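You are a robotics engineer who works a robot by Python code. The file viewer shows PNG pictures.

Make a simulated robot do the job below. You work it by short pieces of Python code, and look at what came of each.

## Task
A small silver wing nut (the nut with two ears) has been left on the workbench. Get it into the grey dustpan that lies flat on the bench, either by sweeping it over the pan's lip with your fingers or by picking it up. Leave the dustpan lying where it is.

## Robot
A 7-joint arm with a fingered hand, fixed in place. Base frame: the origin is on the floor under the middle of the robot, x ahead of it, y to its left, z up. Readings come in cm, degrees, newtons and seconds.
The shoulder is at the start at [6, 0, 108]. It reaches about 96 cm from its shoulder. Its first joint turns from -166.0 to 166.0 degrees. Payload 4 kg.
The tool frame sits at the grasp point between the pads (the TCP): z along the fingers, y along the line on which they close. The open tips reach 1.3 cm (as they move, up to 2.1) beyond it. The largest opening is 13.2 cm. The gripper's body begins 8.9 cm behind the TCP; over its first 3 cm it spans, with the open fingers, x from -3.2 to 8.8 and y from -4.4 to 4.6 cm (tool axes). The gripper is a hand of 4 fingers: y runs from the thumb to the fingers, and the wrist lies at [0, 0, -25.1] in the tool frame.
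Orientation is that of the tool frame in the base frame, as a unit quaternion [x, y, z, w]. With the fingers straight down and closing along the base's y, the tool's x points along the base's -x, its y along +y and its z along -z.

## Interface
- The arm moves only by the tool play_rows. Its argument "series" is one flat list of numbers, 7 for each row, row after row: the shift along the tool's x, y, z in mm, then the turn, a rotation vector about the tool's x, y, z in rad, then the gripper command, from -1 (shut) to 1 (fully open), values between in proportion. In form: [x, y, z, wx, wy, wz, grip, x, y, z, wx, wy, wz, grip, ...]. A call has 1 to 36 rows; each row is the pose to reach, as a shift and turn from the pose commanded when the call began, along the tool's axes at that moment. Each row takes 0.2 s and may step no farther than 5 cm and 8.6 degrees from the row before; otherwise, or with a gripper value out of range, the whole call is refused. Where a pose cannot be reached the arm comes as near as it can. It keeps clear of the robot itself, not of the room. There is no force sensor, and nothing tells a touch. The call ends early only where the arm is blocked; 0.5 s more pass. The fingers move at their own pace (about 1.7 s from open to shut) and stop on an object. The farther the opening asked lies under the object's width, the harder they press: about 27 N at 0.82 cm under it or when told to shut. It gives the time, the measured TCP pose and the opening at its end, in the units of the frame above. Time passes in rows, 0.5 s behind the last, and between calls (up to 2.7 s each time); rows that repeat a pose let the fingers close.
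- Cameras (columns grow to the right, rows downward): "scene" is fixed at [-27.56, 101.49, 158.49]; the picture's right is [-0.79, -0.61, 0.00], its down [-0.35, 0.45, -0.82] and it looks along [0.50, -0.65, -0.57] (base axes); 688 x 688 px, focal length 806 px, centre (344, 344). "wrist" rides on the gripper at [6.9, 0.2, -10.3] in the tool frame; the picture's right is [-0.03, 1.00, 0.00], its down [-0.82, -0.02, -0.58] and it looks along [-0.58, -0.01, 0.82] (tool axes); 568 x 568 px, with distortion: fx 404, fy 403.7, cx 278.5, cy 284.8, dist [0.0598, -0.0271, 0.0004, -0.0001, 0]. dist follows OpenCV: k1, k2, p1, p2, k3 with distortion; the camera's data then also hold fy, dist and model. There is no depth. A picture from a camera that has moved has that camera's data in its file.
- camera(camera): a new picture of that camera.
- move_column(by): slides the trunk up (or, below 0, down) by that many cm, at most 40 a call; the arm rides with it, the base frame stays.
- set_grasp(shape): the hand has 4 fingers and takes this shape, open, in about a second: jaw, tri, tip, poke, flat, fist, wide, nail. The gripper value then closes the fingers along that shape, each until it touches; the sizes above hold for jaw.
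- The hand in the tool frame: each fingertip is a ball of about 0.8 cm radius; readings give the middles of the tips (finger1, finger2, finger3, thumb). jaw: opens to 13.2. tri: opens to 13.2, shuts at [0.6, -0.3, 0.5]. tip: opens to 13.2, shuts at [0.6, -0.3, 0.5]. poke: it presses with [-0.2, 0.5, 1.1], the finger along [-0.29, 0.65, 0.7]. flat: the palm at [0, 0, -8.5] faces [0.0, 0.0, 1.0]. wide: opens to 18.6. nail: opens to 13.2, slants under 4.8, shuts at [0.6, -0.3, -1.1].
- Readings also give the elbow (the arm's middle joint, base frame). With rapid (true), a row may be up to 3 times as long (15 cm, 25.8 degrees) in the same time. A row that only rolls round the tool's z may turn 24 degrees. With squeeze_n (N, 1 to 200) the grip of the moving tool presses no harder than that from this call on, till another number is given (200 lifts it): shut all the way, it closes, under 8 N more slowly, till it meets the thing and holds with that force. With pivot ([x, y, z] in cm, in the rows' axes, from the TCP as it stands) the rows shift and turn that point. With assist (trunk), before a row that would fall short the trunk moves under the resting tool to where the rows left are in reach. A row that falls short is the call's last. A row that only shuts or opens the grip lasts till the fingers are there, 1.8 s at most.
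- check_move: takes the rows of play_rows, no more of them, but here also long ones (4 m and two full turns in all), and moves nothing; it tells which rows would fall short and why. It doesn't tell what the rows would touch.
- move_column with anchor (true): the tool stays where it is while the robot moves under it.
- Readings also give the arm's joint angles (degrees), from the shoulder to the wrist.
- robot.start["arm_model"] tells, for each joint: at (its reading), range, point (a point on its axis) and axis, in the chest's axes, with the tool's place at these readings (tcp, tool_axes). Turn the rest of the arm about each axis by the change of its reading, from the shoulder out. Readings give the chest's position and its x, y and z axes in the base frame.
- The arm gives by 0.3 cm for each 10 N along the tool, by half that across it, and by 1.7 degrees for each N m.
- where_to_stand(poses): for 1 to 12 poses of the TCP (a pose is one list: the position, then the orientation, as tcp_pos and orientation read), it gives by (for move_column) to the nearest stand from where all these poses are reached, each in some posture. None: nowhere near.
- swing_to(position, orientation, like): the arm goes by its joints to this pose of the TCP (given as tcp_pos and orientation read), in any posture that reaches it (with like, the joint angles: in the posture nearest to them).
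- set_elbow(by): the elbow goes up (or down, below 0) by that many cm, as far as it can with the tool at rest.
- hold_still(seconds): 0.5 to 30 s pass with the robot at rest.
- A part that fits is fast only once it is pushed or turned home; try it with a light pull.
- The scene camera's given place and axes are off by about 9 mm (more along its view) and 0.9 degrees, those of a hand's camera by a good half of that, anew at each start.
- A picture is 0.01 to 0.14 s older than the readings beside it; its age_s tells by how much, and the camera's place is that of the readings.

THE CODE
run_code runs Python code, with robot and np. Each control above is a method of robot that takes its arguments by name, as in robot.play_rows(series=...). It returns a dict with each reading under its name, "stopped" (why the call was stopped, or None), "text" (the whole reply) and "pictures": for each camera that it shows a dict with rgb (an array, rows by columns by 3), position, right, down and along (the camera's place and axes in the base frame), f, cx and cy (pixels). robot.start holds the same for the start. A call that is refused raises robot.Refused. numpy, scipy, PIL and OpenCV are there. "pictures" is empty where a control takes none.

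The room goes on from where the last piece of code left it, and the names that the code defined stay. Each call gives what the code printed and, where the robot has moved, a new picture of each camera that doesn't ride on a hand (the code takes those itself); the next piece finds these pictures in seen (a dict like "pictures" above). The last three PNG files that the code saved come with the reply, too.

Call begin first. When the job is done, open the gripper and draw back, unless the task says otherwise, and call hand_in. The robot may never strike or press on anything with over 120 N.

Request:
begin()

```text
The code runs in /workdir/runs/start0.
time_s: 0.0
tcp_pos: [30.21, 28.7, 126.43]
orientation: [0.0, 1.0, -0.001, 0.0]
gripper_width: 13.16
shape: jaw
fingertips: [[1.76, 7.32, 0.46], [-1.78, 7.39, 0.47], [-1.76, -7.46, 0.57], [1.84, -7.34, 0.47]]
joint angles: [-43.9, 2.0, 6.1, 82.8, -0.2, 95.2, -40.0]
elbow: [9.02, 4.08, 144.79]
trunk travel left (down, up): [-52.5, 6.5]
chest position: [-0.01, 0.1, 107.98]
chest axes: [[1.0, 0.0, -0.0001], [0.0, 1.0, -0.0001], [0.0001, 0.0001, 1.0]]
at 0 s; pictures: scene
```

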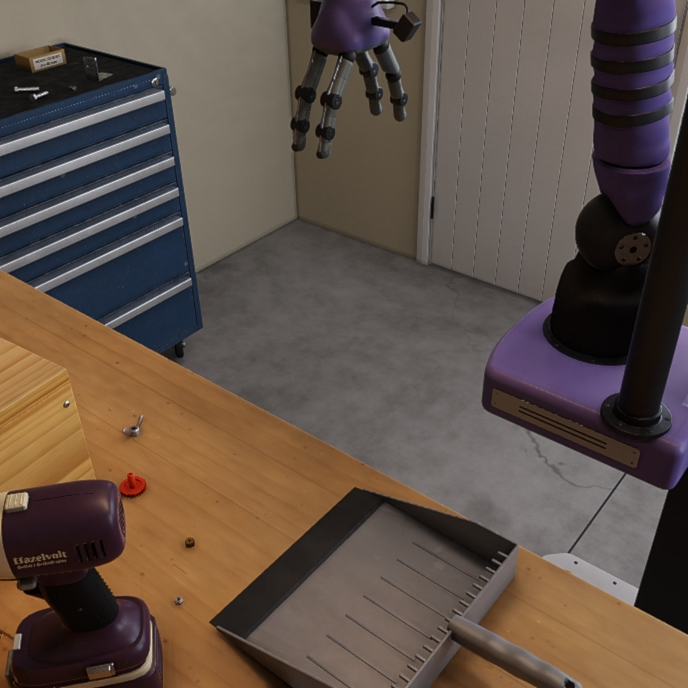

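```python
from PIL import Image
import cv2
s=robot.start
for k,v in s.items():
    if k!='pictures': print(k,v)
sc=s['pictures']['scene']
print({k:v for k,v in sc.items() if k!='rgb'})
r=robot.camera(camera='wrist')
w=r['pictures']['wrist']
print({k:v for k,v in w.items() if k!='rgb'})
Image.fromarray(w['rgb']).save('w.png')
Image.fromarray(sc['rgb']).crop((60,370,260,640)).resize((800,1080),Image.LANCZOS).save('c.png')
```

```text
stopped None
text time_s: 0.0
tcp_pos: [30.21, 28.7, 126.43]
orientation: [0.0, 1.0, -0.001, 0.0]
gripper_width: 13.16
shape: jaw
fingertips: [[1.76, 7.32, 0.46], [-1.78, 7.39, 0.47], [-1.76, -7.46, 0.57], [1.84, -7.34, 0.47]]
joint angles: [-43.9, 2.0, 6.1, 82.8, -0.2, 95.2, -40.0]
elbow: [9.02, 4.08, 144.79]
trunk travel left (down, up): [-52.5, 6.5]
chest position: [-0.01, 0.1, 107.98]
chest axes: [[1.0, 0.0, -0.0001], [0.0, 1.0, -0.0001], [0.0001, 0.0001, 1.0]]
time_s 0.0
tcp_pos [30.21, 28.7, 126.43]
orientation [0.0, 1.0, -0.001, 0.0]
gripper_width 13.16
shape jaw
fingertips [[1.76, 7.32, 0.46], [-1.78, 7.39, 0.47], [-1.76, -7.46, 0.57], [1.84, -7.34, 0.47]]
joint angles [-43.9, 2.0, 6.1, 82.8, -0.2, 95.2, -40.0]
elbow [9.02, 4.08, 144.79]
trunk travel left (down, up) [-52.5, 6.5]
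chest position [-0.01, 0.1, 107.98]
chest axes [[1.0, 0.0, -0.0001], [0.0, 1.0, -0.0001], [0.0001, 0.0001, 1.0]]
arm_model {'at': [-43.93, 2.01, 6.11, 82.77, -0.22, 95.22, -39.99], 'range': [[-164.0, 164.0], [-84.0, 118.0], [-147.0, 147.0], [2.0, 147.0], [-164.0, 164.0], [-115.0, 115.0], [-172.0, 172.0]], 'point': [[5.99, -0.01, -16.54], [5.99, -0.01, 0.02], [6.27, 0.26, 11.1], [9.33, 3.76, 36.83], [15.88, 11.56, 41.53], [30.26, 28.7, 43.58], [30.26, 28.7, 36.58]], 'axis': [[0.0001, 0.0001, -1.0], [-0.6937, 0.7202, 0.0], [0.0252, 0.0243, 0.9994], [-0.7664, 0.6423, 0.0037], [0.6399, 0.763, 0.0912], [-0.7662, 0.6426, -0.0001], [0.0002, 0.0001, -1.0]], 'slides': [False, False, False, False, False, False, False], 'tcp': [30.27, 28.7, 18.44], 'tool_axes': [[-1.0, 0.0, -0.0002], [0.0, 1.0, 0.0001], [0.0002, 0.0001, -1.0]]}
{'position': array([-27.56, 101.49, 158.49]), 'right': array([-0.7901, -0.613 ,  0.    ]), 'down': array([-0.3525,  0.4543, -0.8181]), 'along': array([ 0.5015, -0.6464, -0.575 ]), 'f': 806.4, 'cx': 344.0, 'cy': 344.0, 'age_s': 0.094}
{'position': array([ 23.44,  28.78, 136.63]), 'right': array([ 0.0254,  0.9997, -0.    ]), 'down': array([ 0.8155, -0.0207,  0.5784]), 'along': array([ 0.5782, -0.0147, -0.8157]), 'f': 404.0, 'cx': 278.5, 'cy': 284.8, 'fy': 403.7, 'dist': array([ 0.0598, -0.0271,  0.0004, -0.0001,  0.    ]), 'model': 'radial', 'age_s': 0.019}
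at 0 s; pictures: w.png, c.png
```

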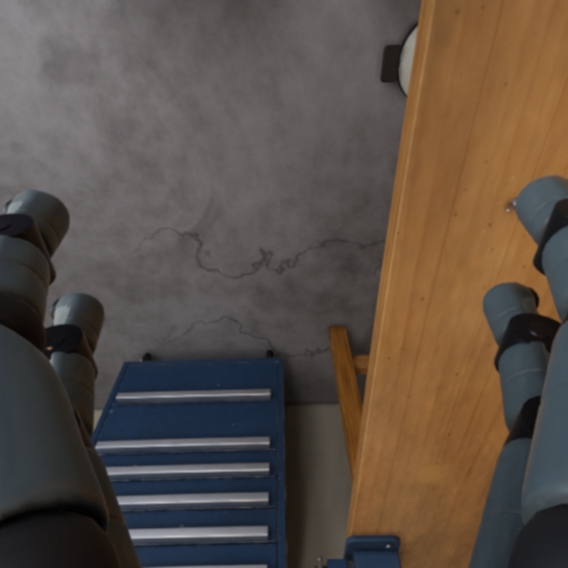

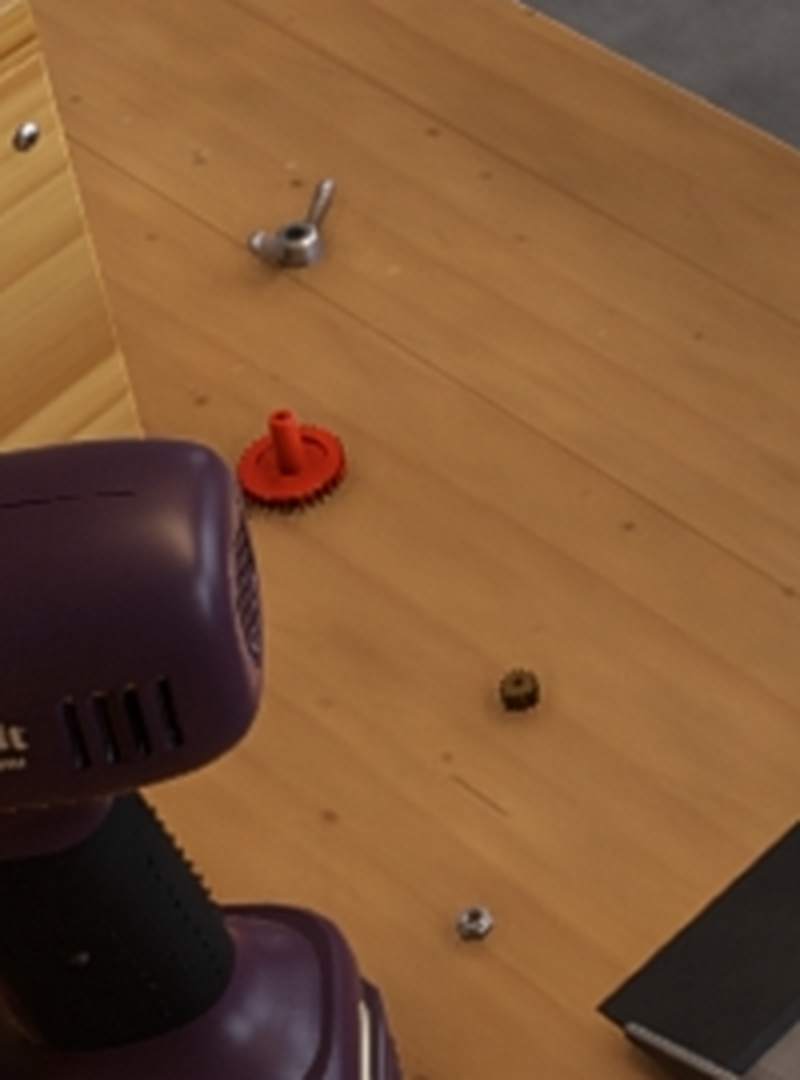

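```python
from scipy.spatial.transform import Rotation as R
def ray(c,u,v):
    if 'dist' in c:
        K=np.array([[c['f'],0,c['cx']],[0,c['fy'],c['cy']],[0,0,1]])
        x,y=cv2.undistortPoints(np.array([[[u,v]]],float),K,np.array(c['dist']))[0,0]
    else:
        x,y=(u-c['cx'])/c['f'],(v-c['cy'])/c['f']
    d=np.array(c['along'])+x*np.array(c['right'])+y*np.array(c['down'])
    return np.array(c['position'],float),d/np.linalg.norm(d)
def tri(rays):
    A=np.zeros((3,3));b=np.zeros(3)
    for p,d in rays:
        M=np.eye(3)-np.outer(d,d);A+=M;b+=M@p
    X=np.linalg.solve(A,b)
    return X,[round(float(np.linalg.norm(np.cross(X-p,d))),2) for p,d in rays]
def onz(c,u,v,z):
    p,d=ray(c,u,v);return p+d*(z-p[2])/d[2]
def proj(c,X):
    q=np.array(X,float)-c['position']
    x,y,z=q@c['right'],q@c['down'],q@c['along']
    x/=z;y/=z
    if 'dist' in c:
        k1,k2,p1,p2,k3=c['dist'];r2=x*x+y*y
        f=1+k1*r2+k2*r2*r2
        x,y=x*f+2*p1*x*y+p2*(r2+2*x*x),y*f+p1*(r2+2*y*y)+2*p2*x*y
    return np.array([c['cx']+c['f']*x,c['cy']+c.get('fy',c['f'])*y])
X,e=tri([ray(sc,134,430),ray(w,511,206)]);print(X,e)
for n,p in dict(wing=(134,432),red=(133,487),brass=(189,543),hexn=(179,601),lipL=(211,622),lipR=(356,488),backR=(517,545),handle=(455,625),edge1=(0,271),edge2=(340,452),edge3=(688,628),box=(94,475),drill=(155,670)).items():
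    print(n,onz(sc,*p,X[2]-0.5).round(1))
```

```text
[43.99563916 55.89123271 89.68533874] [1.49, 1.49]
wing [42.2 55.9 89.2]
red [34.6 62.5 89.2]
brass [23.  64.3 89.2]
hexn [18.1 70.3 89.2]
lipL [13.7 70.1 89.2]
lipR [13.5 46.3 89.2]
backR [-5.8 42.4 89.2]
handle [-5.8 55.4 89.2]
edge1 [92.9 42.5 89.2]
edge2 [18.8 42.5 89.2]
edge3 [-24.3  41.4  89.2]
box [39.9 64.  89.2]
drill [14.1 77.1 89.2]
at 0 s; pictures: none, as the robot has not moved
```

```python
state={'pos':np.array(s['tcp_pos'],float),'R':R.from_quat([0,1,0,0]),'g':1.0}
def show(r):
    print({k:r[k] for k in ['time_s','tcp_pos','orientation','gripper_width','fingertips','joint angles','elbow','stopped'] if k in r})
def rows_to(pos,Rn,g=None,step=3.0,astep=6.0,extra=0):
    p0,R0=state['pos'],state['R']
    g0=state['g'];g=g0 if g is None else g
    d=R0.inv().apply(np.array(pos,float)-p0)
    rv=(R0.inv()*Rn).as_rotvec()
    n=int(max(1,np.ceil(np.linalg.norm(d)/step),np.ceil(np.degrees(np.linalg.norm(rv))/astep)))
    rows=[list(d*10*(i/n))+list(rv*i/n)+[g] for i in range(1,n+1)]
    rows+= [rows[-1]]*extra
    return rows,g
def go(pos,Rn=None,g=None,step=3.0,astep=6.0,extra=0,quiet=False,**kw):
    Rn=state['R'] if Rn is None else Rn
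    rows,g=rows_to(pos,Rn,g,step,astep,extra)
    assert len(rows)<=36,len(rows)
    r=robot.play_rows(series=[float(x) for row in rows for x in row],**kw)
    state.update(pos=np.array(pos,float),R=Rn,g=g)
    state['last']=r
    if not quiet: show(r)
    err=np.linalg.norm(np.array(r['tcp_pos'])-state['pos'])
    if r['stopped'] or err>0.5: print('!!! err',err,r['text'])
    return r
def chk(pos,Rn=None):
    Rn=state['R'] if Rn is None else Rn
    rows,g=rows_to(pos,Rn)
    print(robot.check_move(series=[float(x) for row in rows for x in row])['text'])
def down(yaw): return R.from_euler('z',yaw,degrees=True)*R.from_quat([0,1,0,0])
shots={}
def snap(name,cam='wrist',save=True):
    c=robot.camera(camera=cam)['pictures'][cam];shots[name]=c
    if save: Image.fromarray(c['rgb']).save(name+'.png')
    return c
def crop(c,u,v,h,name,size=800):
    Image.fromarray(c['rgb']).crop((int(u-h),int(v-h),int(u+h),int(v+h))).resize((size,size),Image.BICUBIC).save(name+'.png')
chk([30,52,118])
r=go([30,52,120])
c=snap('w1')
```

```text
every row is in reach
fingertips at the last pose, as now bent (base frame): [[28.3, 59.4, 117.5], [31.9, 59.4, 117.5], [31.9, 44.6, 117.5], [28.3, 44.6, 117.5]]
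{'time_s': 2.3, 'tcp_pos': [30.16, 52.04, 120.06], 'orientation': [0.0, 1.0, -0.001, 0.0], 'gripper_width': 13.16, 'fingertips': [[1.76, 7.32, 0.46], [-1.78, 7.39, 0.47], [-1.76, -7.46, 0.57], [1.84, -7.34, 0.47]], 'joint angles': [-60.6, 38.5, 12.1, 39.8, -7.7, 102.2, -21.5], 'elbow': [18.12, 22.64, 134.79], 'stopped': None}
at 2 s; pictures: scene, w1.png
```

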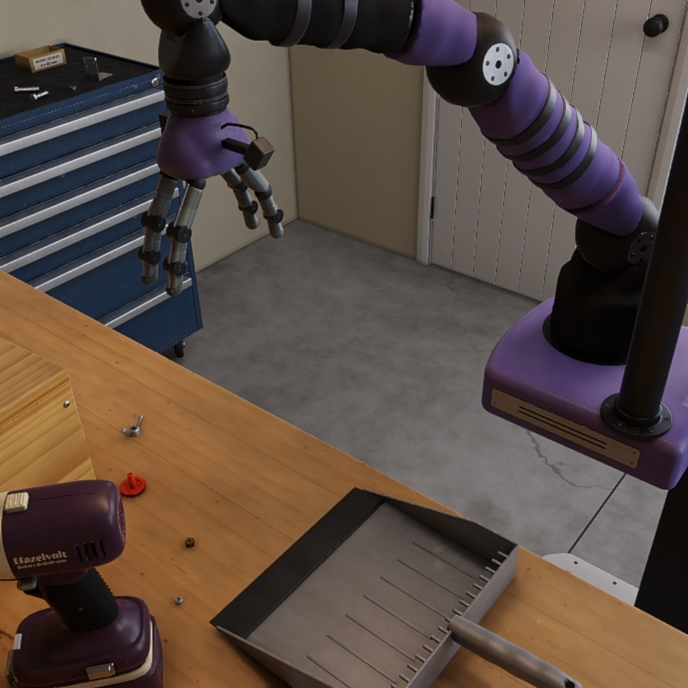

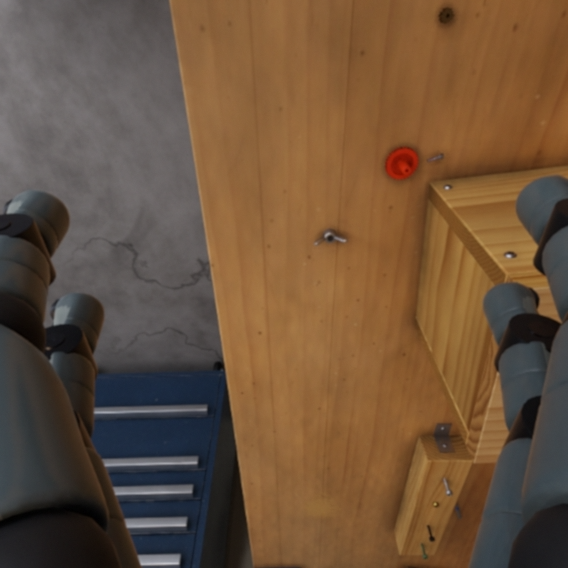

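```python
crop(shots['w1'],330,237,40,'w1c')
r=go([38,50,108])
c=snap('w2')
r=go([30,55,105])
c=snap('w3')
```

```text
{'time_s': 4.4, 'tcp_pos': [38.21, 50.2, 108.21], 'orientation': [0.0, 1.0, -0.001, 0.0], 'gripper_width': 13.16, 'fingertips': [[1.76, 7.32, 0.46], [-1.78, 7.39, 0.47], [-1.76, -7.46, 0.57], [1.84, -7.34, 0.47]], 'joint angles': [-51.5, 39.7, 11.6, 58.7, -7.5, 82.3, -28.5], 'elbow': [21.76, 21.28, 133.83], 'stopped': None}
{'time_s': 5.7, 'tcp_pos': [29.94, 54.8, 105.18], 'orientation': [0.0, 1.0, -0.001, 0.0], 'gripper_width': 13.16, 'fingertips': [[1.76, 7.32, 0.46], [-1.78, 7.39, 0.47], [-1.76, -7.46, 0.57], [1.84, -7.34, 0.47]], 'joint angles': [-60.1, 40.7, 12.4, 62.0, -8.3, 78.1, -18.8], 'elbow': [18.94, 23.55, 133.7], 'stopped': None}
at 6 s; pictures: scene, w1c.png, w2.png, w3.png
```

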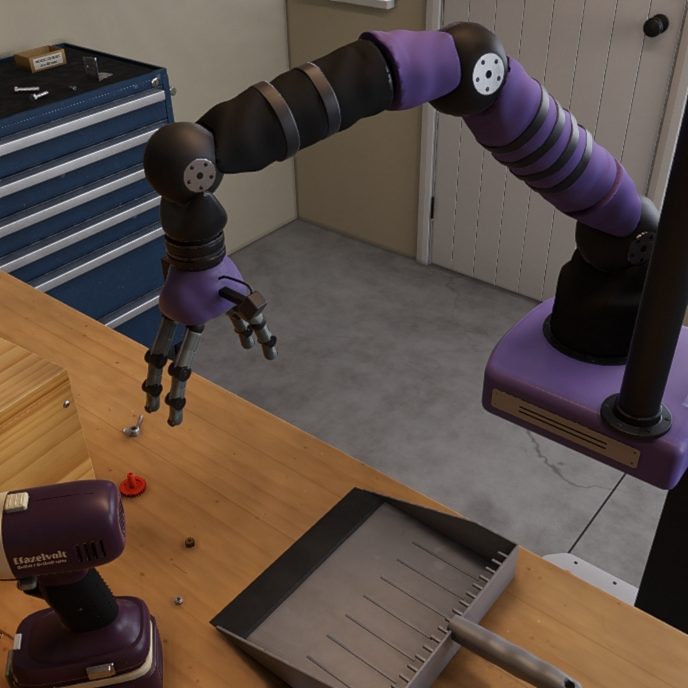

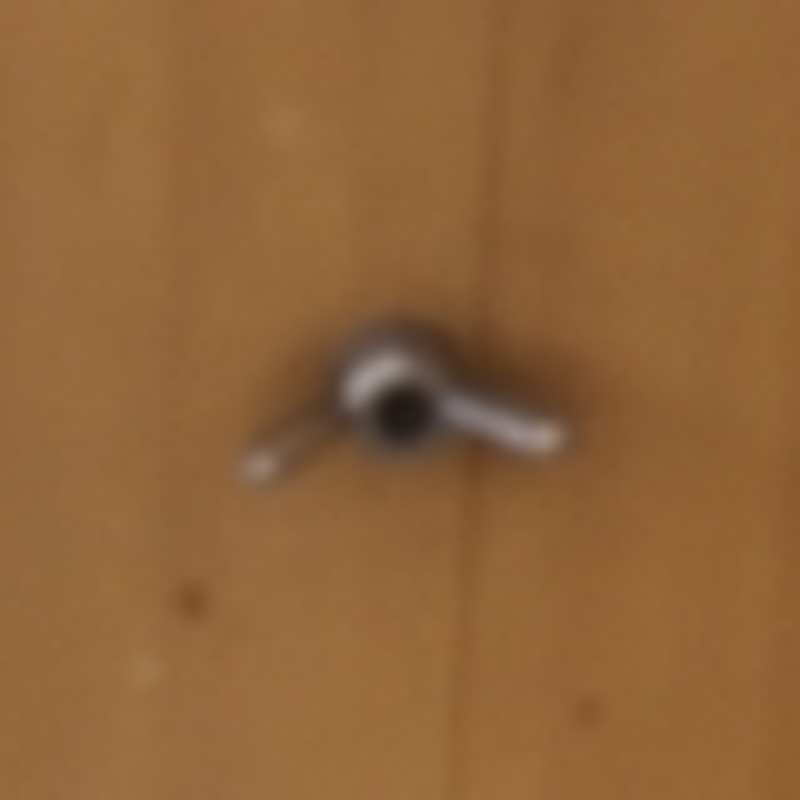

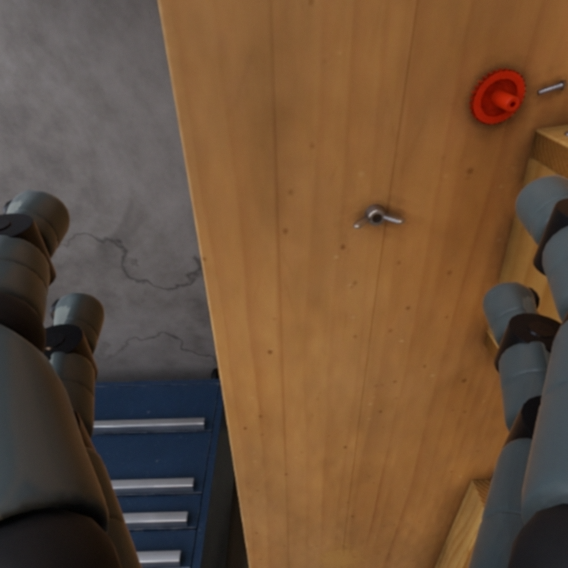

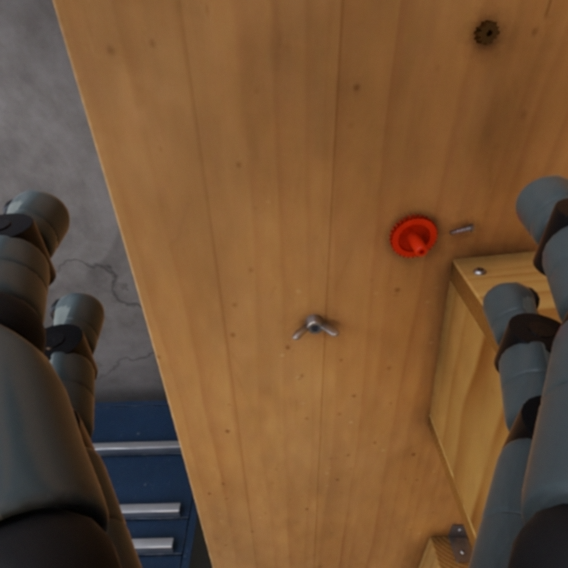

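```python
crop(shots['w2'],378,217,40,'w2c')
crop(shots['w3'],315,326,40,'w3c')
X,e=tri([ray(shots['w1'],330,237.8),ray(shots['w2'],376.5,217.5),ray(shots['w3'],315,328)]);print(X,e)
X,e=tri([ray(shots['w1'],446,15),ray(shots['w3'],486,32)]);print(X,e)
X,e=tri([ray(shots['w1'],309,257),ray(shots['w2'],343,246)]);print(X,e)
```

```text
[45.38217328 57.3975768  90.21083641] [0.07, 0.08, 0.05]
[25.11919748 65.96115309 89.66936878] [0.05, 0.05]
[49.10183583 55.29868385 88.03415657] [0.02, 0.02]
at 6 s; pictures: w2c.png, w3c.png
```

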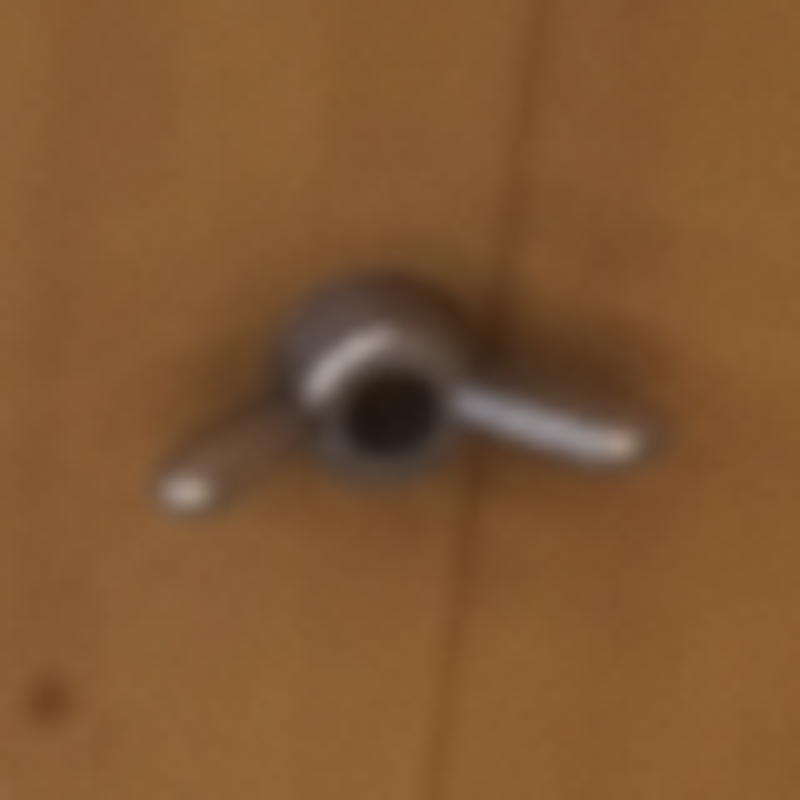

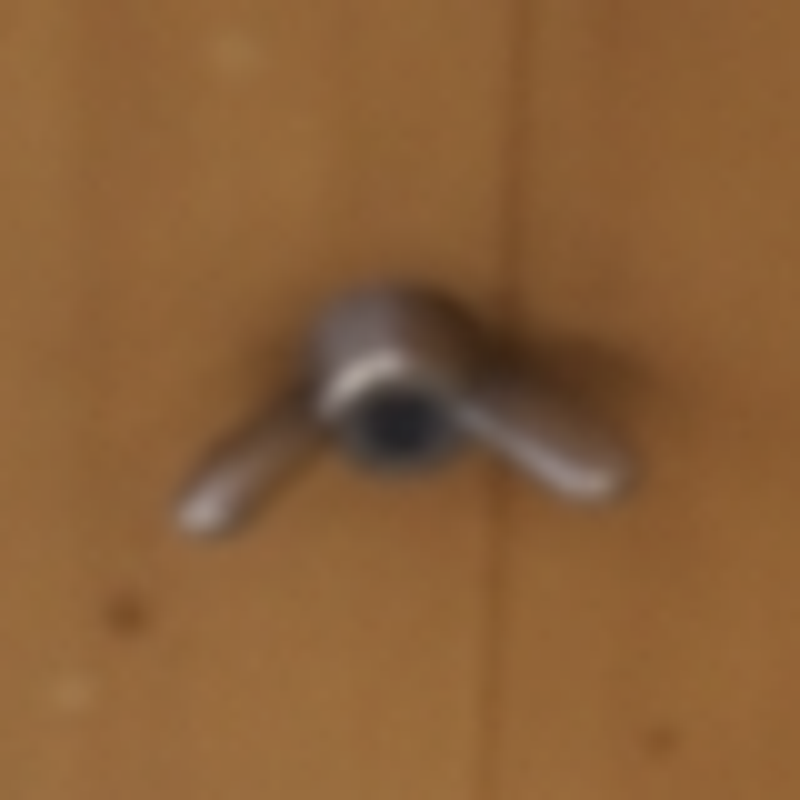

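```python
obs=dict(hole=[(330.2,238),(376.8,218),(314.8,328.2)],le=[(315.8,243.6),(356.5,226.2),(295.3,337.6)],re=[(344.3,240.6),(400,221.2),(334.5,334.2)],
 d1=[(309,257),(342.7,246.8),(287.7,347.4)],d2=[(348.7,268.2),None,(341,360)],l1=[(318.3,209.5),None,(298.5,291.2)],l2=[(304.8,264),None,(282.2,355.3)])
for k,v in obs.items():
    X,e=tri([ray(shots['w%d'%(i+1)],p[0]-.5,p[1]-.5) for i,p in enumerate(v) if p]);print(k,X.round(2),e)
for n,p in dict(boxcorner=(448,284),boxc2=(429,418),top=(454,261)).items():
    print(n,onz(shots['w3'],*p,89.3).round(1))
print(tri([ray(shots['w1'],430,183),ray(shots['w3'],454,261),ray(shots['w2'],536,130)]))
print(tri([ray(shots['w1'],416,318),ray(shots['w3'],429,418)]))
print(tri([ray(shots['w1'],448,187),ray(shots['w3'],479,272)]))
```

```text
hole [45.36 57.36 90.22] [0.08, 0.07, 0.04]
le [45.54 55.7  91.11] [0.08, 0.08, 0.05]
re [45.2  58.85 91.16] [0.05, 0.05, 0.05]
d1 [48.3  55.08 89.38] [0.09, 0.09, 0.04]
d2 [49.74 59.88 89.67] [0.01, 0.01]
l1 [42.21 56.05 89.33] [0.0, 0.0]
l2 [48.96 54.62 89.74] [0.02, 0.02]
boxcorner [41.9 67.8 89.3]
boxc2 [58.7 69.4 89.3]
top [39.7 67.8 89.3]
(array([39.57142475, 67.61586052, 89.45851229]), [0.02, 0.11, 0.09])
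(array([57.05258287, 68.83996519, 90.48355314]), [0.05, 0.05])
(array([39.15343891, 68.57918353, 91.69526085]), [0.02, 0.02])
at 6 s; pictures: none, as the robot has not moved
```

```python
r=robot.set_grasp(shape='nail');show(r)
chk([45,52,106],down(96))
r=go([45,52,106],down(96))
c=snap('w4')
```

```text
{'time_s': 6.6, 'tcp_pos': [29.92, 54.83, 105.33], 'orientation': [0.0, 1.0, -0.001, 0.0], 'gripper_width': 13.16, 'fingertips': [[1.76, 7.32, 0.46], [-1.78, 7.39, 0.47], [-1.76, -7.46, 0.57], [1.84, -7.34, 0.47]], 'joint angles': [-60.1, 40.8, 12.4, 61.9, -8.2, 78.1, -18.8], 'elbow': [18.94, 23.55, 133.7], 'stopped': None}
every row is in reach
fingertips at the last pose, as now bent (base frame): [[37.9, 49.5, 105.5], [37.5, 53.0, 105.5], [52.2, 54.6, 105.5], [52.6, 51.0, 105.5]]
{'time_s': 10.2, 'tcp_pos': [45.13, 51.9, 106.14], 'orientation': [0.744, -0.668, 0.002, 0.002], 'gripper_width': 13.16, 'fingertips': [[1.76, 7.32, 0.46], [-1.78, 7.39, 0.47], [-1.76, -7.46, 0.57], [1.84, -7.34, 0.47]], 'joint angles': [-45.0, 56.1, 28.5, 33.8, -23.4, 93.6, -125.9], 'elbow': [27.54, 24.37, 126.0], 'stopped': None}
at 10 s; pictures: scene, w4.png
```

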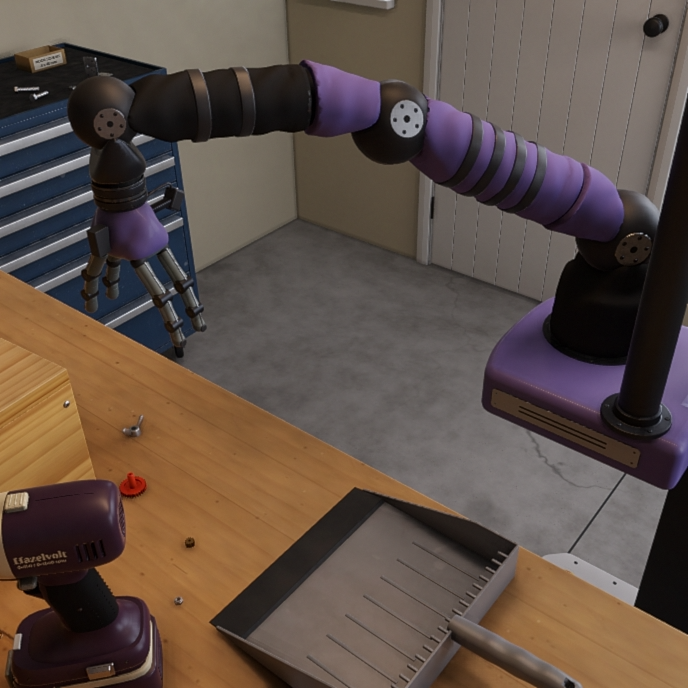

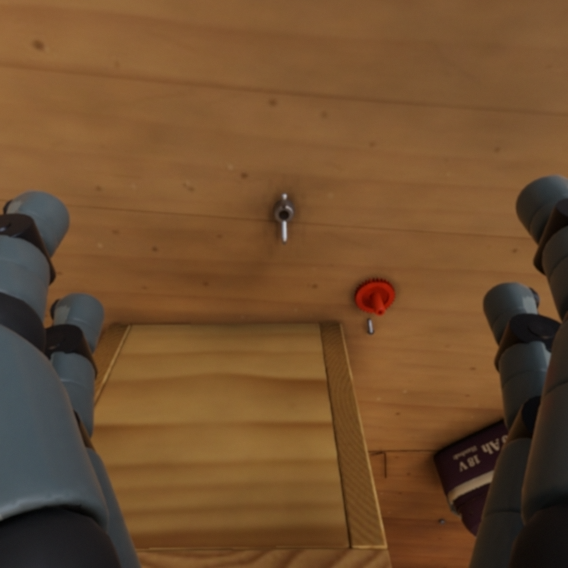

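```python
crop(shots['w4'],284,216,40,'w4c')
print(proj(shots['w4'],[45.36,57.36,90.22]), onz(shots['w4'],284,214,90.22))
for g in [-0.5,-0.62]:
    r=go(state['pos'],g=g,extra=3)
c=snap('w5')
```

```text
[270.93016516 213.89456765] [44.44011498 57.28936862 90.22      ]
{'time_s': 12.9, 'tcp_pos': [45.13, 51.89, 106.16], 'orientation': [0.743, -0.669, 0.001, 0.002], 'gripper_width': 3.18, 'fingertips': [[1.8, 2.38, -1.12], [-1.82, 2.34, -1.07], [-1.82, -2.48, -1.08], [1.8, -2.39, -1.13]], 'joint angles': [-45.0, 56.0, 28.4, 33.9, -23.4, 93.5, -125.7], 'elbow': [27.54, 24.37, 126.0], 'stopped': None}
{'time_s': 14.5, 'tcp_pos': [45.13, 51.89, 106.16], 'orientation': [0.743, -0.669, 0.001, 0.002], 'gripper_width': 2.33, 'fingertips': [[1.81, 2.0, -1.08], [-1.78, 2.02, -1.12], [-1.81, -2.01, -1.12], [1.8, -2.01, -1.15]], 'joint angles': [-45.0, 56.0, 28.4, 33.9, -23.4, 93.5, -125.7], 'elbow': [27.54, 24.37, 126.0], 'stopped': None}
at 15 s; pictures: scene, w4c.png, w5.png
```

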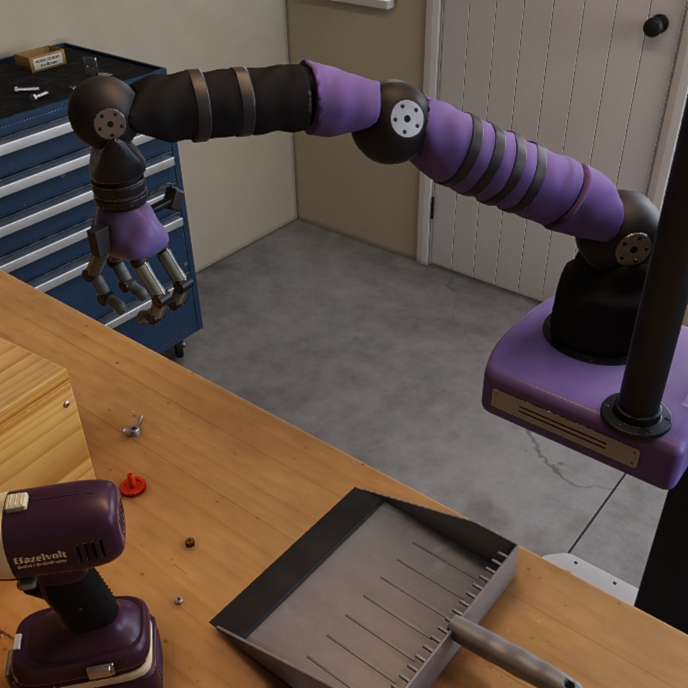

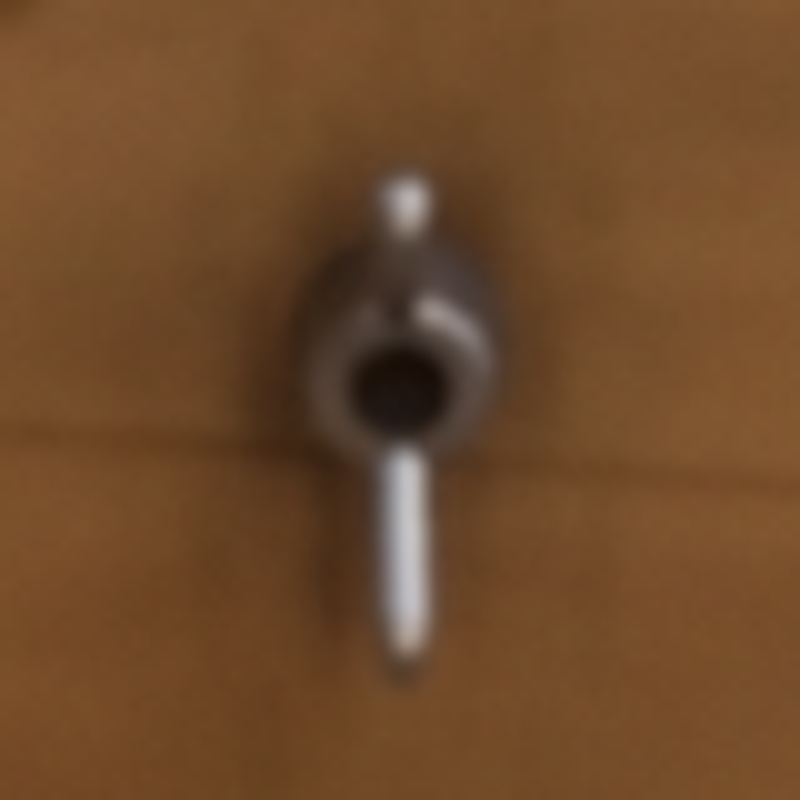

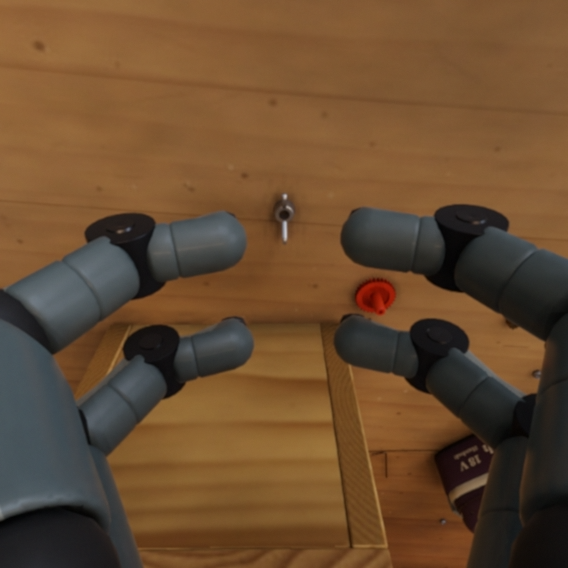

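```python
r5=state['last']
c=shots['w5']
Rt=R.from_quat(r5['orientation']);pt=np.array(r5['tcp_pos'])
im=Image.fromarray(c['rgb']).crop((160,160,440,400)).resize((1120,960),Image.BICUBIC)
from PIL import ImageDraw
d=ImageDraw.Draw(im)
for t in r5['fingertips']:
    X=pt+Rt.apply(t);u,v=proj(c,X);rad=404*0.8/((X-c['position'])@c['along'])
    print(t,u,v,rad)
    x,y=(u+.5-160)*4,(v+.5-160)*4
    d.ellipse((x-rad*4,y-rad*4,x+rad*4,y+rad*4),outline='yellow')
im.save('tips.png')
# bench-plane ortho views
def ortho(c,z,x0,x1,y0,y1,res=0.03):
    xs=np.arange(x0,x1,res);ys=np.arange(y0,y1,res)
    XX,YY=np.meshgrid(xs,ys[::-1])
    q=np.stack([XX,YY,np.full_like(XX,z)],-1)-c['position']
    x=q@c['right']/(q@c['along']);y=q@c['down']/(q@c['along'])
    if 'dist' in c:
        k1,k2,p1,p2,k3=c['dist'];r2=x*x+y*y;f=1+k1*r2+k2*r2*r2
        x,y=x*f+2*p1*x*y+p2*(r2+2*x*x),y*f+p1*(r2+2*y*y)+2*p2*x*y
    return cv2.remap(c['rgb'],(c['cx']+c['f']*x).astype('f4'),(c['cy']+c.get('fy',c['f'])*y).astype('f4'),cv2.INTER_CUBIC)
os_=[ortho(shots[k],89.4,32,56,44,66,0.04) for k in ['w1','w2','w3','w4']]
Image.fromarray(np.vstack([np.hstack(os_[:2]),np.hstack(os_[2:])])).save('ortho.png')
```

```text
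[1.81, 2.0, -1.08] 360.06172943651546 238.96504519287313 31.032186205729516
[-1.78, 2.02, -1.12] 350.06874830809045 342.5526687286627 25.95661970746328
[-1.81, -2.01, -1.12] 219.34423517821236 345.30106770656556 25.79961483866044
[1.8, -2.01, -1.15] 204.17209281066386 243.68355712336822 31.01206037586215
at 15 s; pictures: tips.png, ortho.png
```

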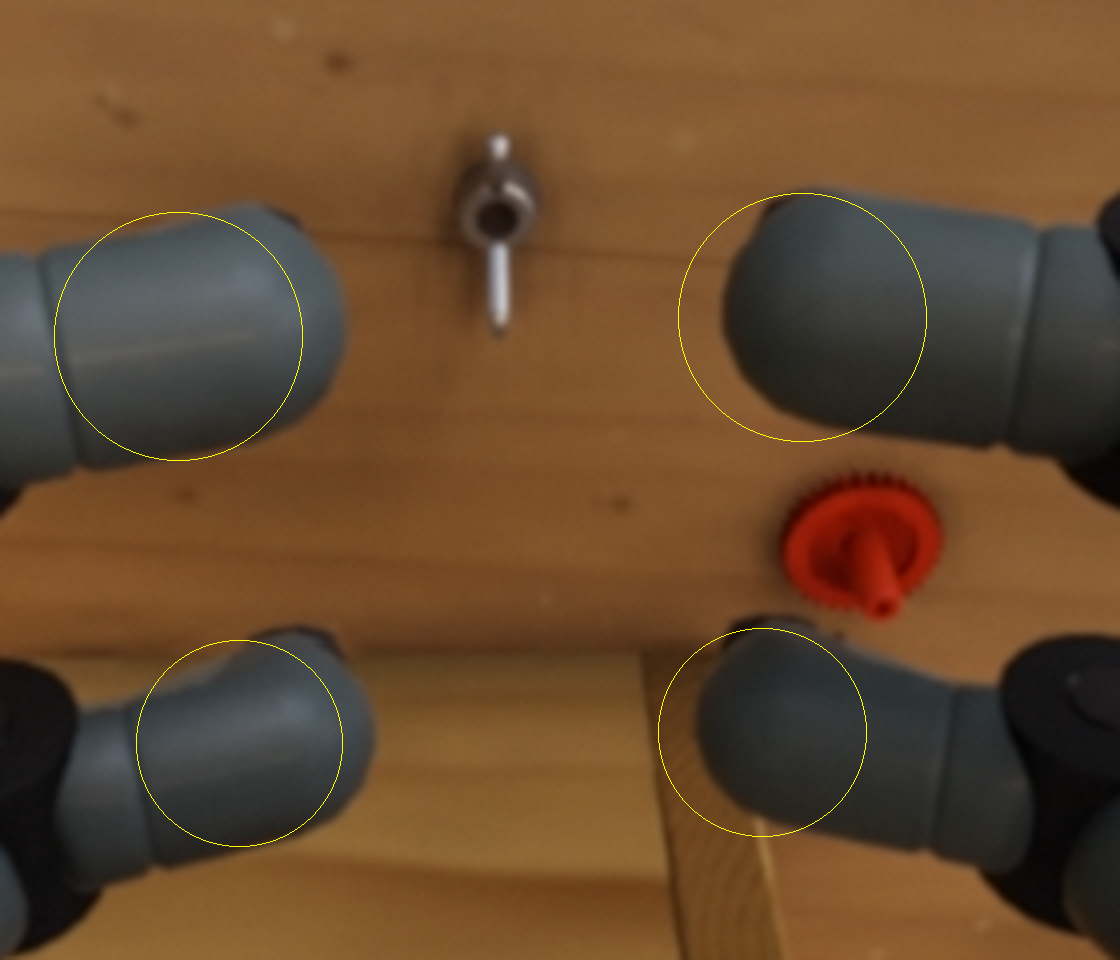

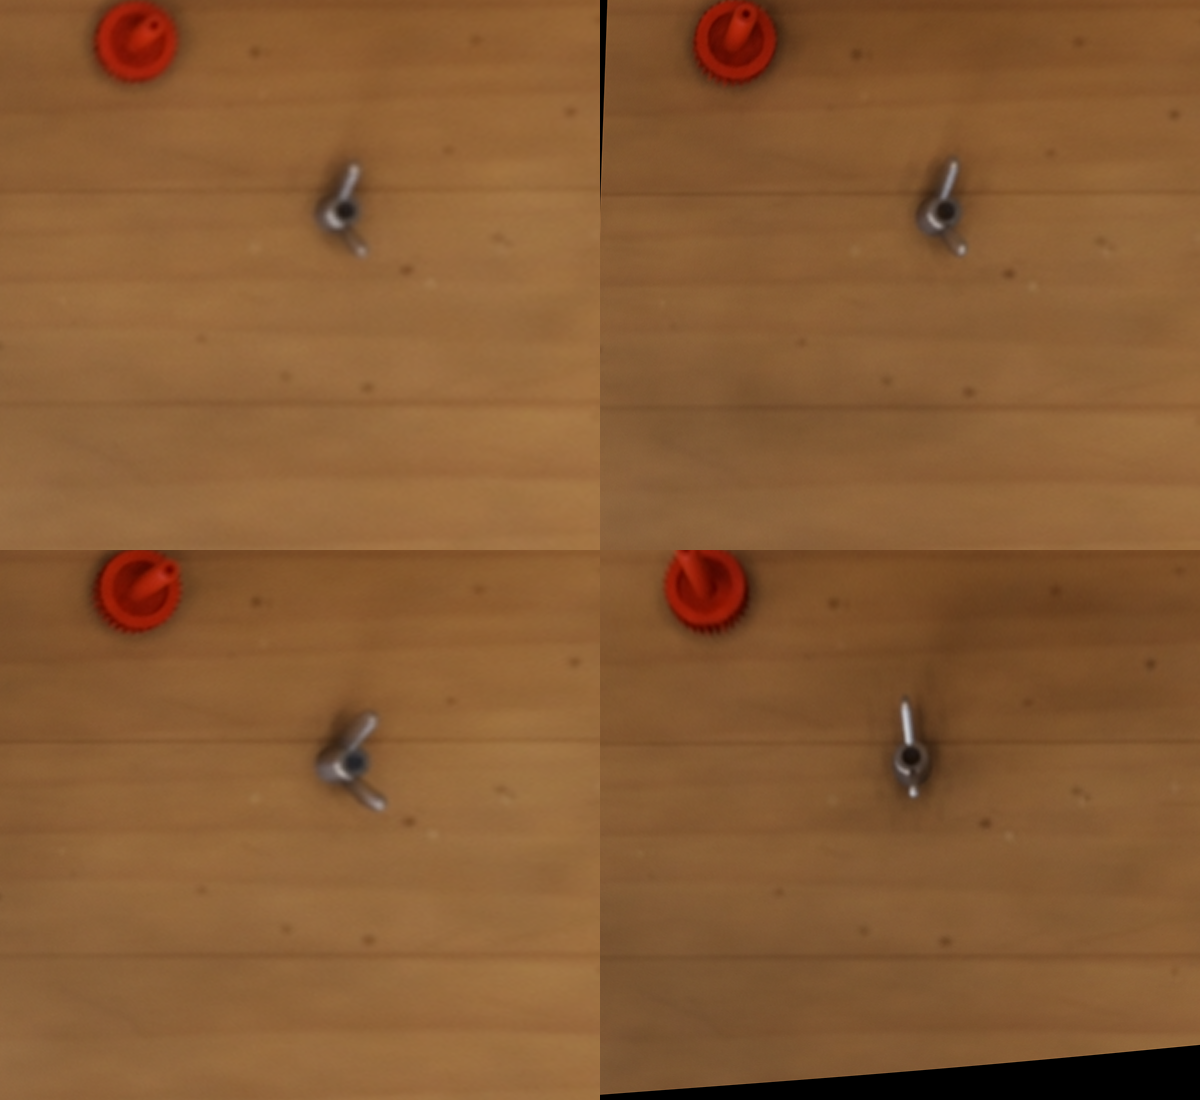

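```python
from scipy.optimize import least_squares
marks=dict(A=[(255,51),(256,54),(256,52),(233,53)],B=[(476,40),(479,42),(479,40),(455,41)],C=[(571,112),(575,115),(574,112),(550,114)],
D=[(406,270),(409,273),(409,271),(386,273)],E=[(367,387),(369,392),(368,390),(345,391)],F=[(286,377),(286,381),(286,379),(264,381)],G=[(201,338),(202,342),(202,340),(179,342)])
O=[] # (name,shot,uv)
for k,v in marks.items():
    for i,(a,b) in enumerate(v):
        sh='w%d'%(i+1);O.append((k,sh,proj(shots[sh],[32+.04*(a-.5),66-.04*(b+.5),89.4])))
for k,p4 in dict(hole=(284,215),le=(284.5,196.2),re=(284.8,239)).items():
    for i,p in enumerate(obs[k]+[p4]): O.append((k,'w%d'%(i+1),np.array(p)-.5))
tipsobs=[(845,312),(800,725),(272,735),(225,325)]
T=[(pt+Rt.apply(t),'w5',np.array(o)/4+160-.5) for t,o in zip(r5['fingertips'],tipsobs)]
def corr(c,x):
    M=np.stack([c['right'],c['down'],c['along']],1)
    M2=M@R.from_rotvec(x[3:6]).as_matrix()
    c2=dict(c);c2.update(position=c['position']+M@x[:3],right=M2[:,0],down=M2[:,1],along=M2[:,2]);return c2
def fit(O,T):
    names=sorted({o[0] for o in O})
    X0=np.concatenate([tri([ray(shots[sh],*uv) for k,sh,uv in O if k==n])[0] for n in names])
    def res(x):
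        P={n:x[7+3*i:10+3*i] for i,n in enumerate(names)}
        cs={sh:corr(shots[sh],x) for sh in {o[1] for o in O}|{t[1] for t in T}}
        e=[(proj(cs[sh],P[k])-uv) for k,sh,uv in O]+[(proj(cs[sh],X)-uv)/1.5 for X,sh,uv in T]
        e+=[np.array([(P[n][2]-x[6])/0.02]) for n in names if len(n)==1]
        e+=[x[:3]/0.35,x[3:6]/np.radians(0.4)]
        return np.concatenate(e)
    f=least_squares(res,np.concatenate([np.zeros(6),[89.4],X0]))
    print('rms',np.sqrt(np.mean(f.fun**2)),'t',f.x[:3].round(2),'rot',np.degrees(f.x[3:6]).round(2),'bench',f.x[6].round(2), 'sd',np.sqrt(np.diag(np.linalg.inv(f.jac.T@f.jac)))[:7].round(3))
    P={n:f.x[7+3*i:10+3*i] for i,n in enumerate(names)}
    for n in names: print(n,P[n].round(2))
    return f.x[:6],f.x[6],P
cal,zb,P=fit(O,T)
```

```text
rms 0.7353967320472165 t [-0.24  0.11 -0.4 ] rot [ 0.37 -0.28  0.06] bench 89.9 sd [0.033 0.035 0.075 0.002 0.001 0.003 0.105]
A [41.78 63.4  89.9 ]
B [50.57 63.82 89.9 ]
C [54.33 60.94 89.9 ]
D [47.8  54.69 89.9 ]
E [46.18 50.   89.9 ]
F [42.95 50.43 89.9 ]
G [39.6  51.98 89.9 ]
hole [44.89 56.92 90.72]
le [45.04 55.25 91.62]
re [44.74 58.38 91.64]
at 15 s; pictures: none, as the robot has not moved
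```

```python
Rg=down(96)
hub=np.array([44.89,56.88,zb])
tgt=hub-Rg.apply([1.8,0,0])
print(tgt)
chk([tgt[0],tgt[1],89.5])
r=go([tgt[0],tgt[1],100],step=2)
r=go([tgt[0],tgt[1],94.5],step=1.5)
c=snap('w6')
c2=corr(c,cal)
for k in ['hole','le','re','D','A']: print(k,proj(c2,P[k]))
```

```text
[44.70184877 58.67013941 89.89672957]
every row is in reach
fingertips at the last pose, as now bent (base frame): [[43.0, 56.7, 90.6], [42.6, 60.3, 90.6], [46.6, 60.7, 90.6], [47.0, 57.1, 90.6]]
{'time_s': 15.7, 'tcp_pos': [44.84, 55.08, 103.17], 'orientation': [0.743, -0.669, 0.001, -0.003], 'gripper_width': 2.33, 'fingertips': [[1.81, 2.0, -1.08], [-1.78, 2.02, -1.12], [-1.81, -2.01, -1.12], [1.8, -2.01, -1.15]], 'joint angles': [-53.3, 69.3, 21.1, 8.7, -20.4, 102.3, -129.5], 'elbow': [26.3, 29.4, 117.46], 'stopped': None}
!!! err 4.791355419774062 time_s: 15.7
tcp_pos: [44.84, 55.08, 103.17]
orientation: [0.743, -0.669, 0.001, -0.003]
gripper_width: 2.33
shape: nail
fingertips: [[1.81, 2.0, -1.08], [-1.78, 2.02, -1.12], [-1.81, -2.01, -1.12], [1.8, -2.01, -1.15]]
joint angles: [-53.3, 69.3, 21.1, 8.7, -20.4, 102.3, -129.5]
elbow: [26.3, 29.4, 117.46]
out of reach, approached as far as the arm can: row 3 (row 3: the arm is stretched; short by 1.3 cm and 0.0 degrees)
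joints allow a turn about the tool's z of: [300.0, -40.0]
trunk travel left (down, up): [-52.5, 6.5]
chest position: [-0.01, -0.03, 107.86]
chest axes: [[1.0, 0.0, -0.0001], [0.0, 1.0, 0.0001], [0.0001, -0.0001, 1.0]]
{'time_s': 17.1, 'tcp_pos': [44.97, 55.0, 97.57], 'orientation': [0.743, -0.669, 0.001, -0.002], 'gripper_width': 2.33, 'fingertips': [[1.81, 2.0, -1.08], [-1.78, 2.02, -1.12], [-1.81, -2.01, -1.12], [1.8, -2.01, -1.15]], 'joint angles': [-47.2, 62.1, 26.2, 35.8, -23.2, 84.9, -123.8], 'elbow': [27.9, 26.33, 122.17], 'stopped': None}
!!! err 4.792361462293254 time_s: 17.1
tcp_pos: [44.97, 55.0, 97.57]
orientation: [0.743, -0.669, 0.001, -0.002]
gripper_width: 2.33
shape: nail
fingertips: [[1.81, 2.0, -1.08], [-1.78, 2.02, -1.12], [-1.81, -2.01, -1.12], [1.8, -2.01, -1.15]]
joint angles: [-47.2, 62.1, 26.2, 35.8, -23.2, 84.9, -123.8]
elbow: [27.9, 26.33, 122.17]
joints allow a turn about the tool's z of: [310.0, -50.0]
trunk travel left (down, up): [-52.5, 6.5]
chest position: [0.0, -0.01, 107.82]
chest axes: [[1.0, 0.0, -0.0002], [0.0, 1.0, 0.0], [0.0002, 0.0, 1.0]]
hole [286.45529479 227.24909228]
le [286.41169271 202.10541834]
re [287.05113146 263.00922208]
D [227.98393971 171.30777413]
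A [328.94986064 322.28417103]
at 17 s; pictures: scene, w6.png
```

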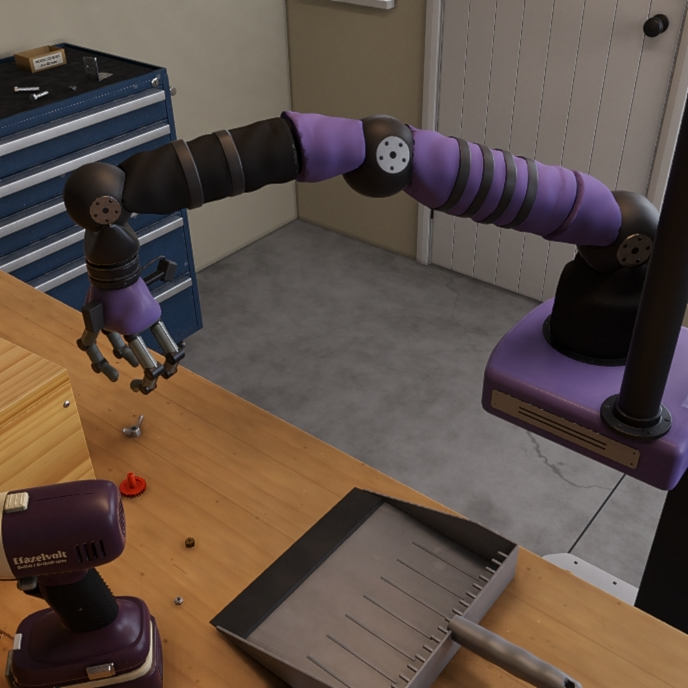

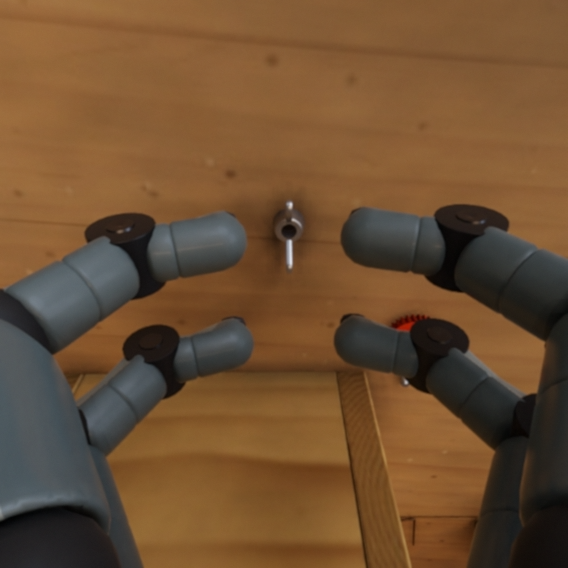

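```python
def sync(r):
    state['pos']=np.array(r['tcp_pos'],float);state['R']=R.from_quat(r['orientation'])
r=robot.move_column(by=5,anchor=True);print(r['text']);sync(r)
tgt=hub-Rg.apply([-1.8,0,0]);print(tgt)
chk([tgt[0],tgt[1],89.3],Rg)
r=go([tgt[0],tgt[1],94.5],Rg,step=1.0)
c=snap('w7')
c2=corr(c,cal)
for k in ['hole','le','re','D','A']: print(k,proj(c2,P[k]))
crop(shots['w6'],289,235,50,'w6c')
```

```text
time_s: 18.4
tcp_pos: [44.9, 54.97, 97.55]
orientation: [0.743, -0.669, 0.003, -0.002]
gripper_width: 2.33
shape: nail
fingertips: [[1.81, 2.0, -1.08], [-1.78, 2.02, -1.12], [-1.81, -2.01, -1.12], [1.8, -2.01, -1.15]]
joint angles: [-46.7, 63.1, 24.0, 42.5, -22.0, 77.3, -123.0]
elbow: [28.57, 26.02, 126.44]
trunk travel left (down, up): [-57.5, 1.5]
chest position: [0.04, -0.07, 112.88]
chest axes: [[1.0, 0.0, -0.0002], [0.0, 1.0, -0.0002], [0.0002, 0.0002, 1.0]]
[45.07815123 55.08986059 89.89672957]
every row is in reach
fingertips at the last pose, as now bent (base frame): [[43.3, 53.1, 90.5], [42.9, 56.7, 90.5], [46.9, 57.1, 90.5], [47.3, 53.6, 90.5]]
{'time_s': 19.7, 'tcp_pos': [44.99, 55.27, 94.55], 'orientation': [0.743, -0.669, -0.003, 0.001], 'gripper_width': 2.33, 'fingertips': [[1.81, 2.0, -1.08], [-1.78, 2.02, -1.12], [-1.81, -2.01, -1.12], [1.8, -2.01, -1.15]], 'joint angles': [-46.6, 65.6, 23.9, 42.6, -22.0, 75.0, -123.1], 'elbow': [29.17, 26.41, 124.91], 'stopped': None}
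hole [286.51648748 257.32500455]
le [286.77817537 231.48022918]
re [287.39656838 298.28790728]
D [218.5133377  194.22201929]
A [333.81321247 357.0367174 ]
at 20 s; pictures: scene, w7.png, w6c.png
```

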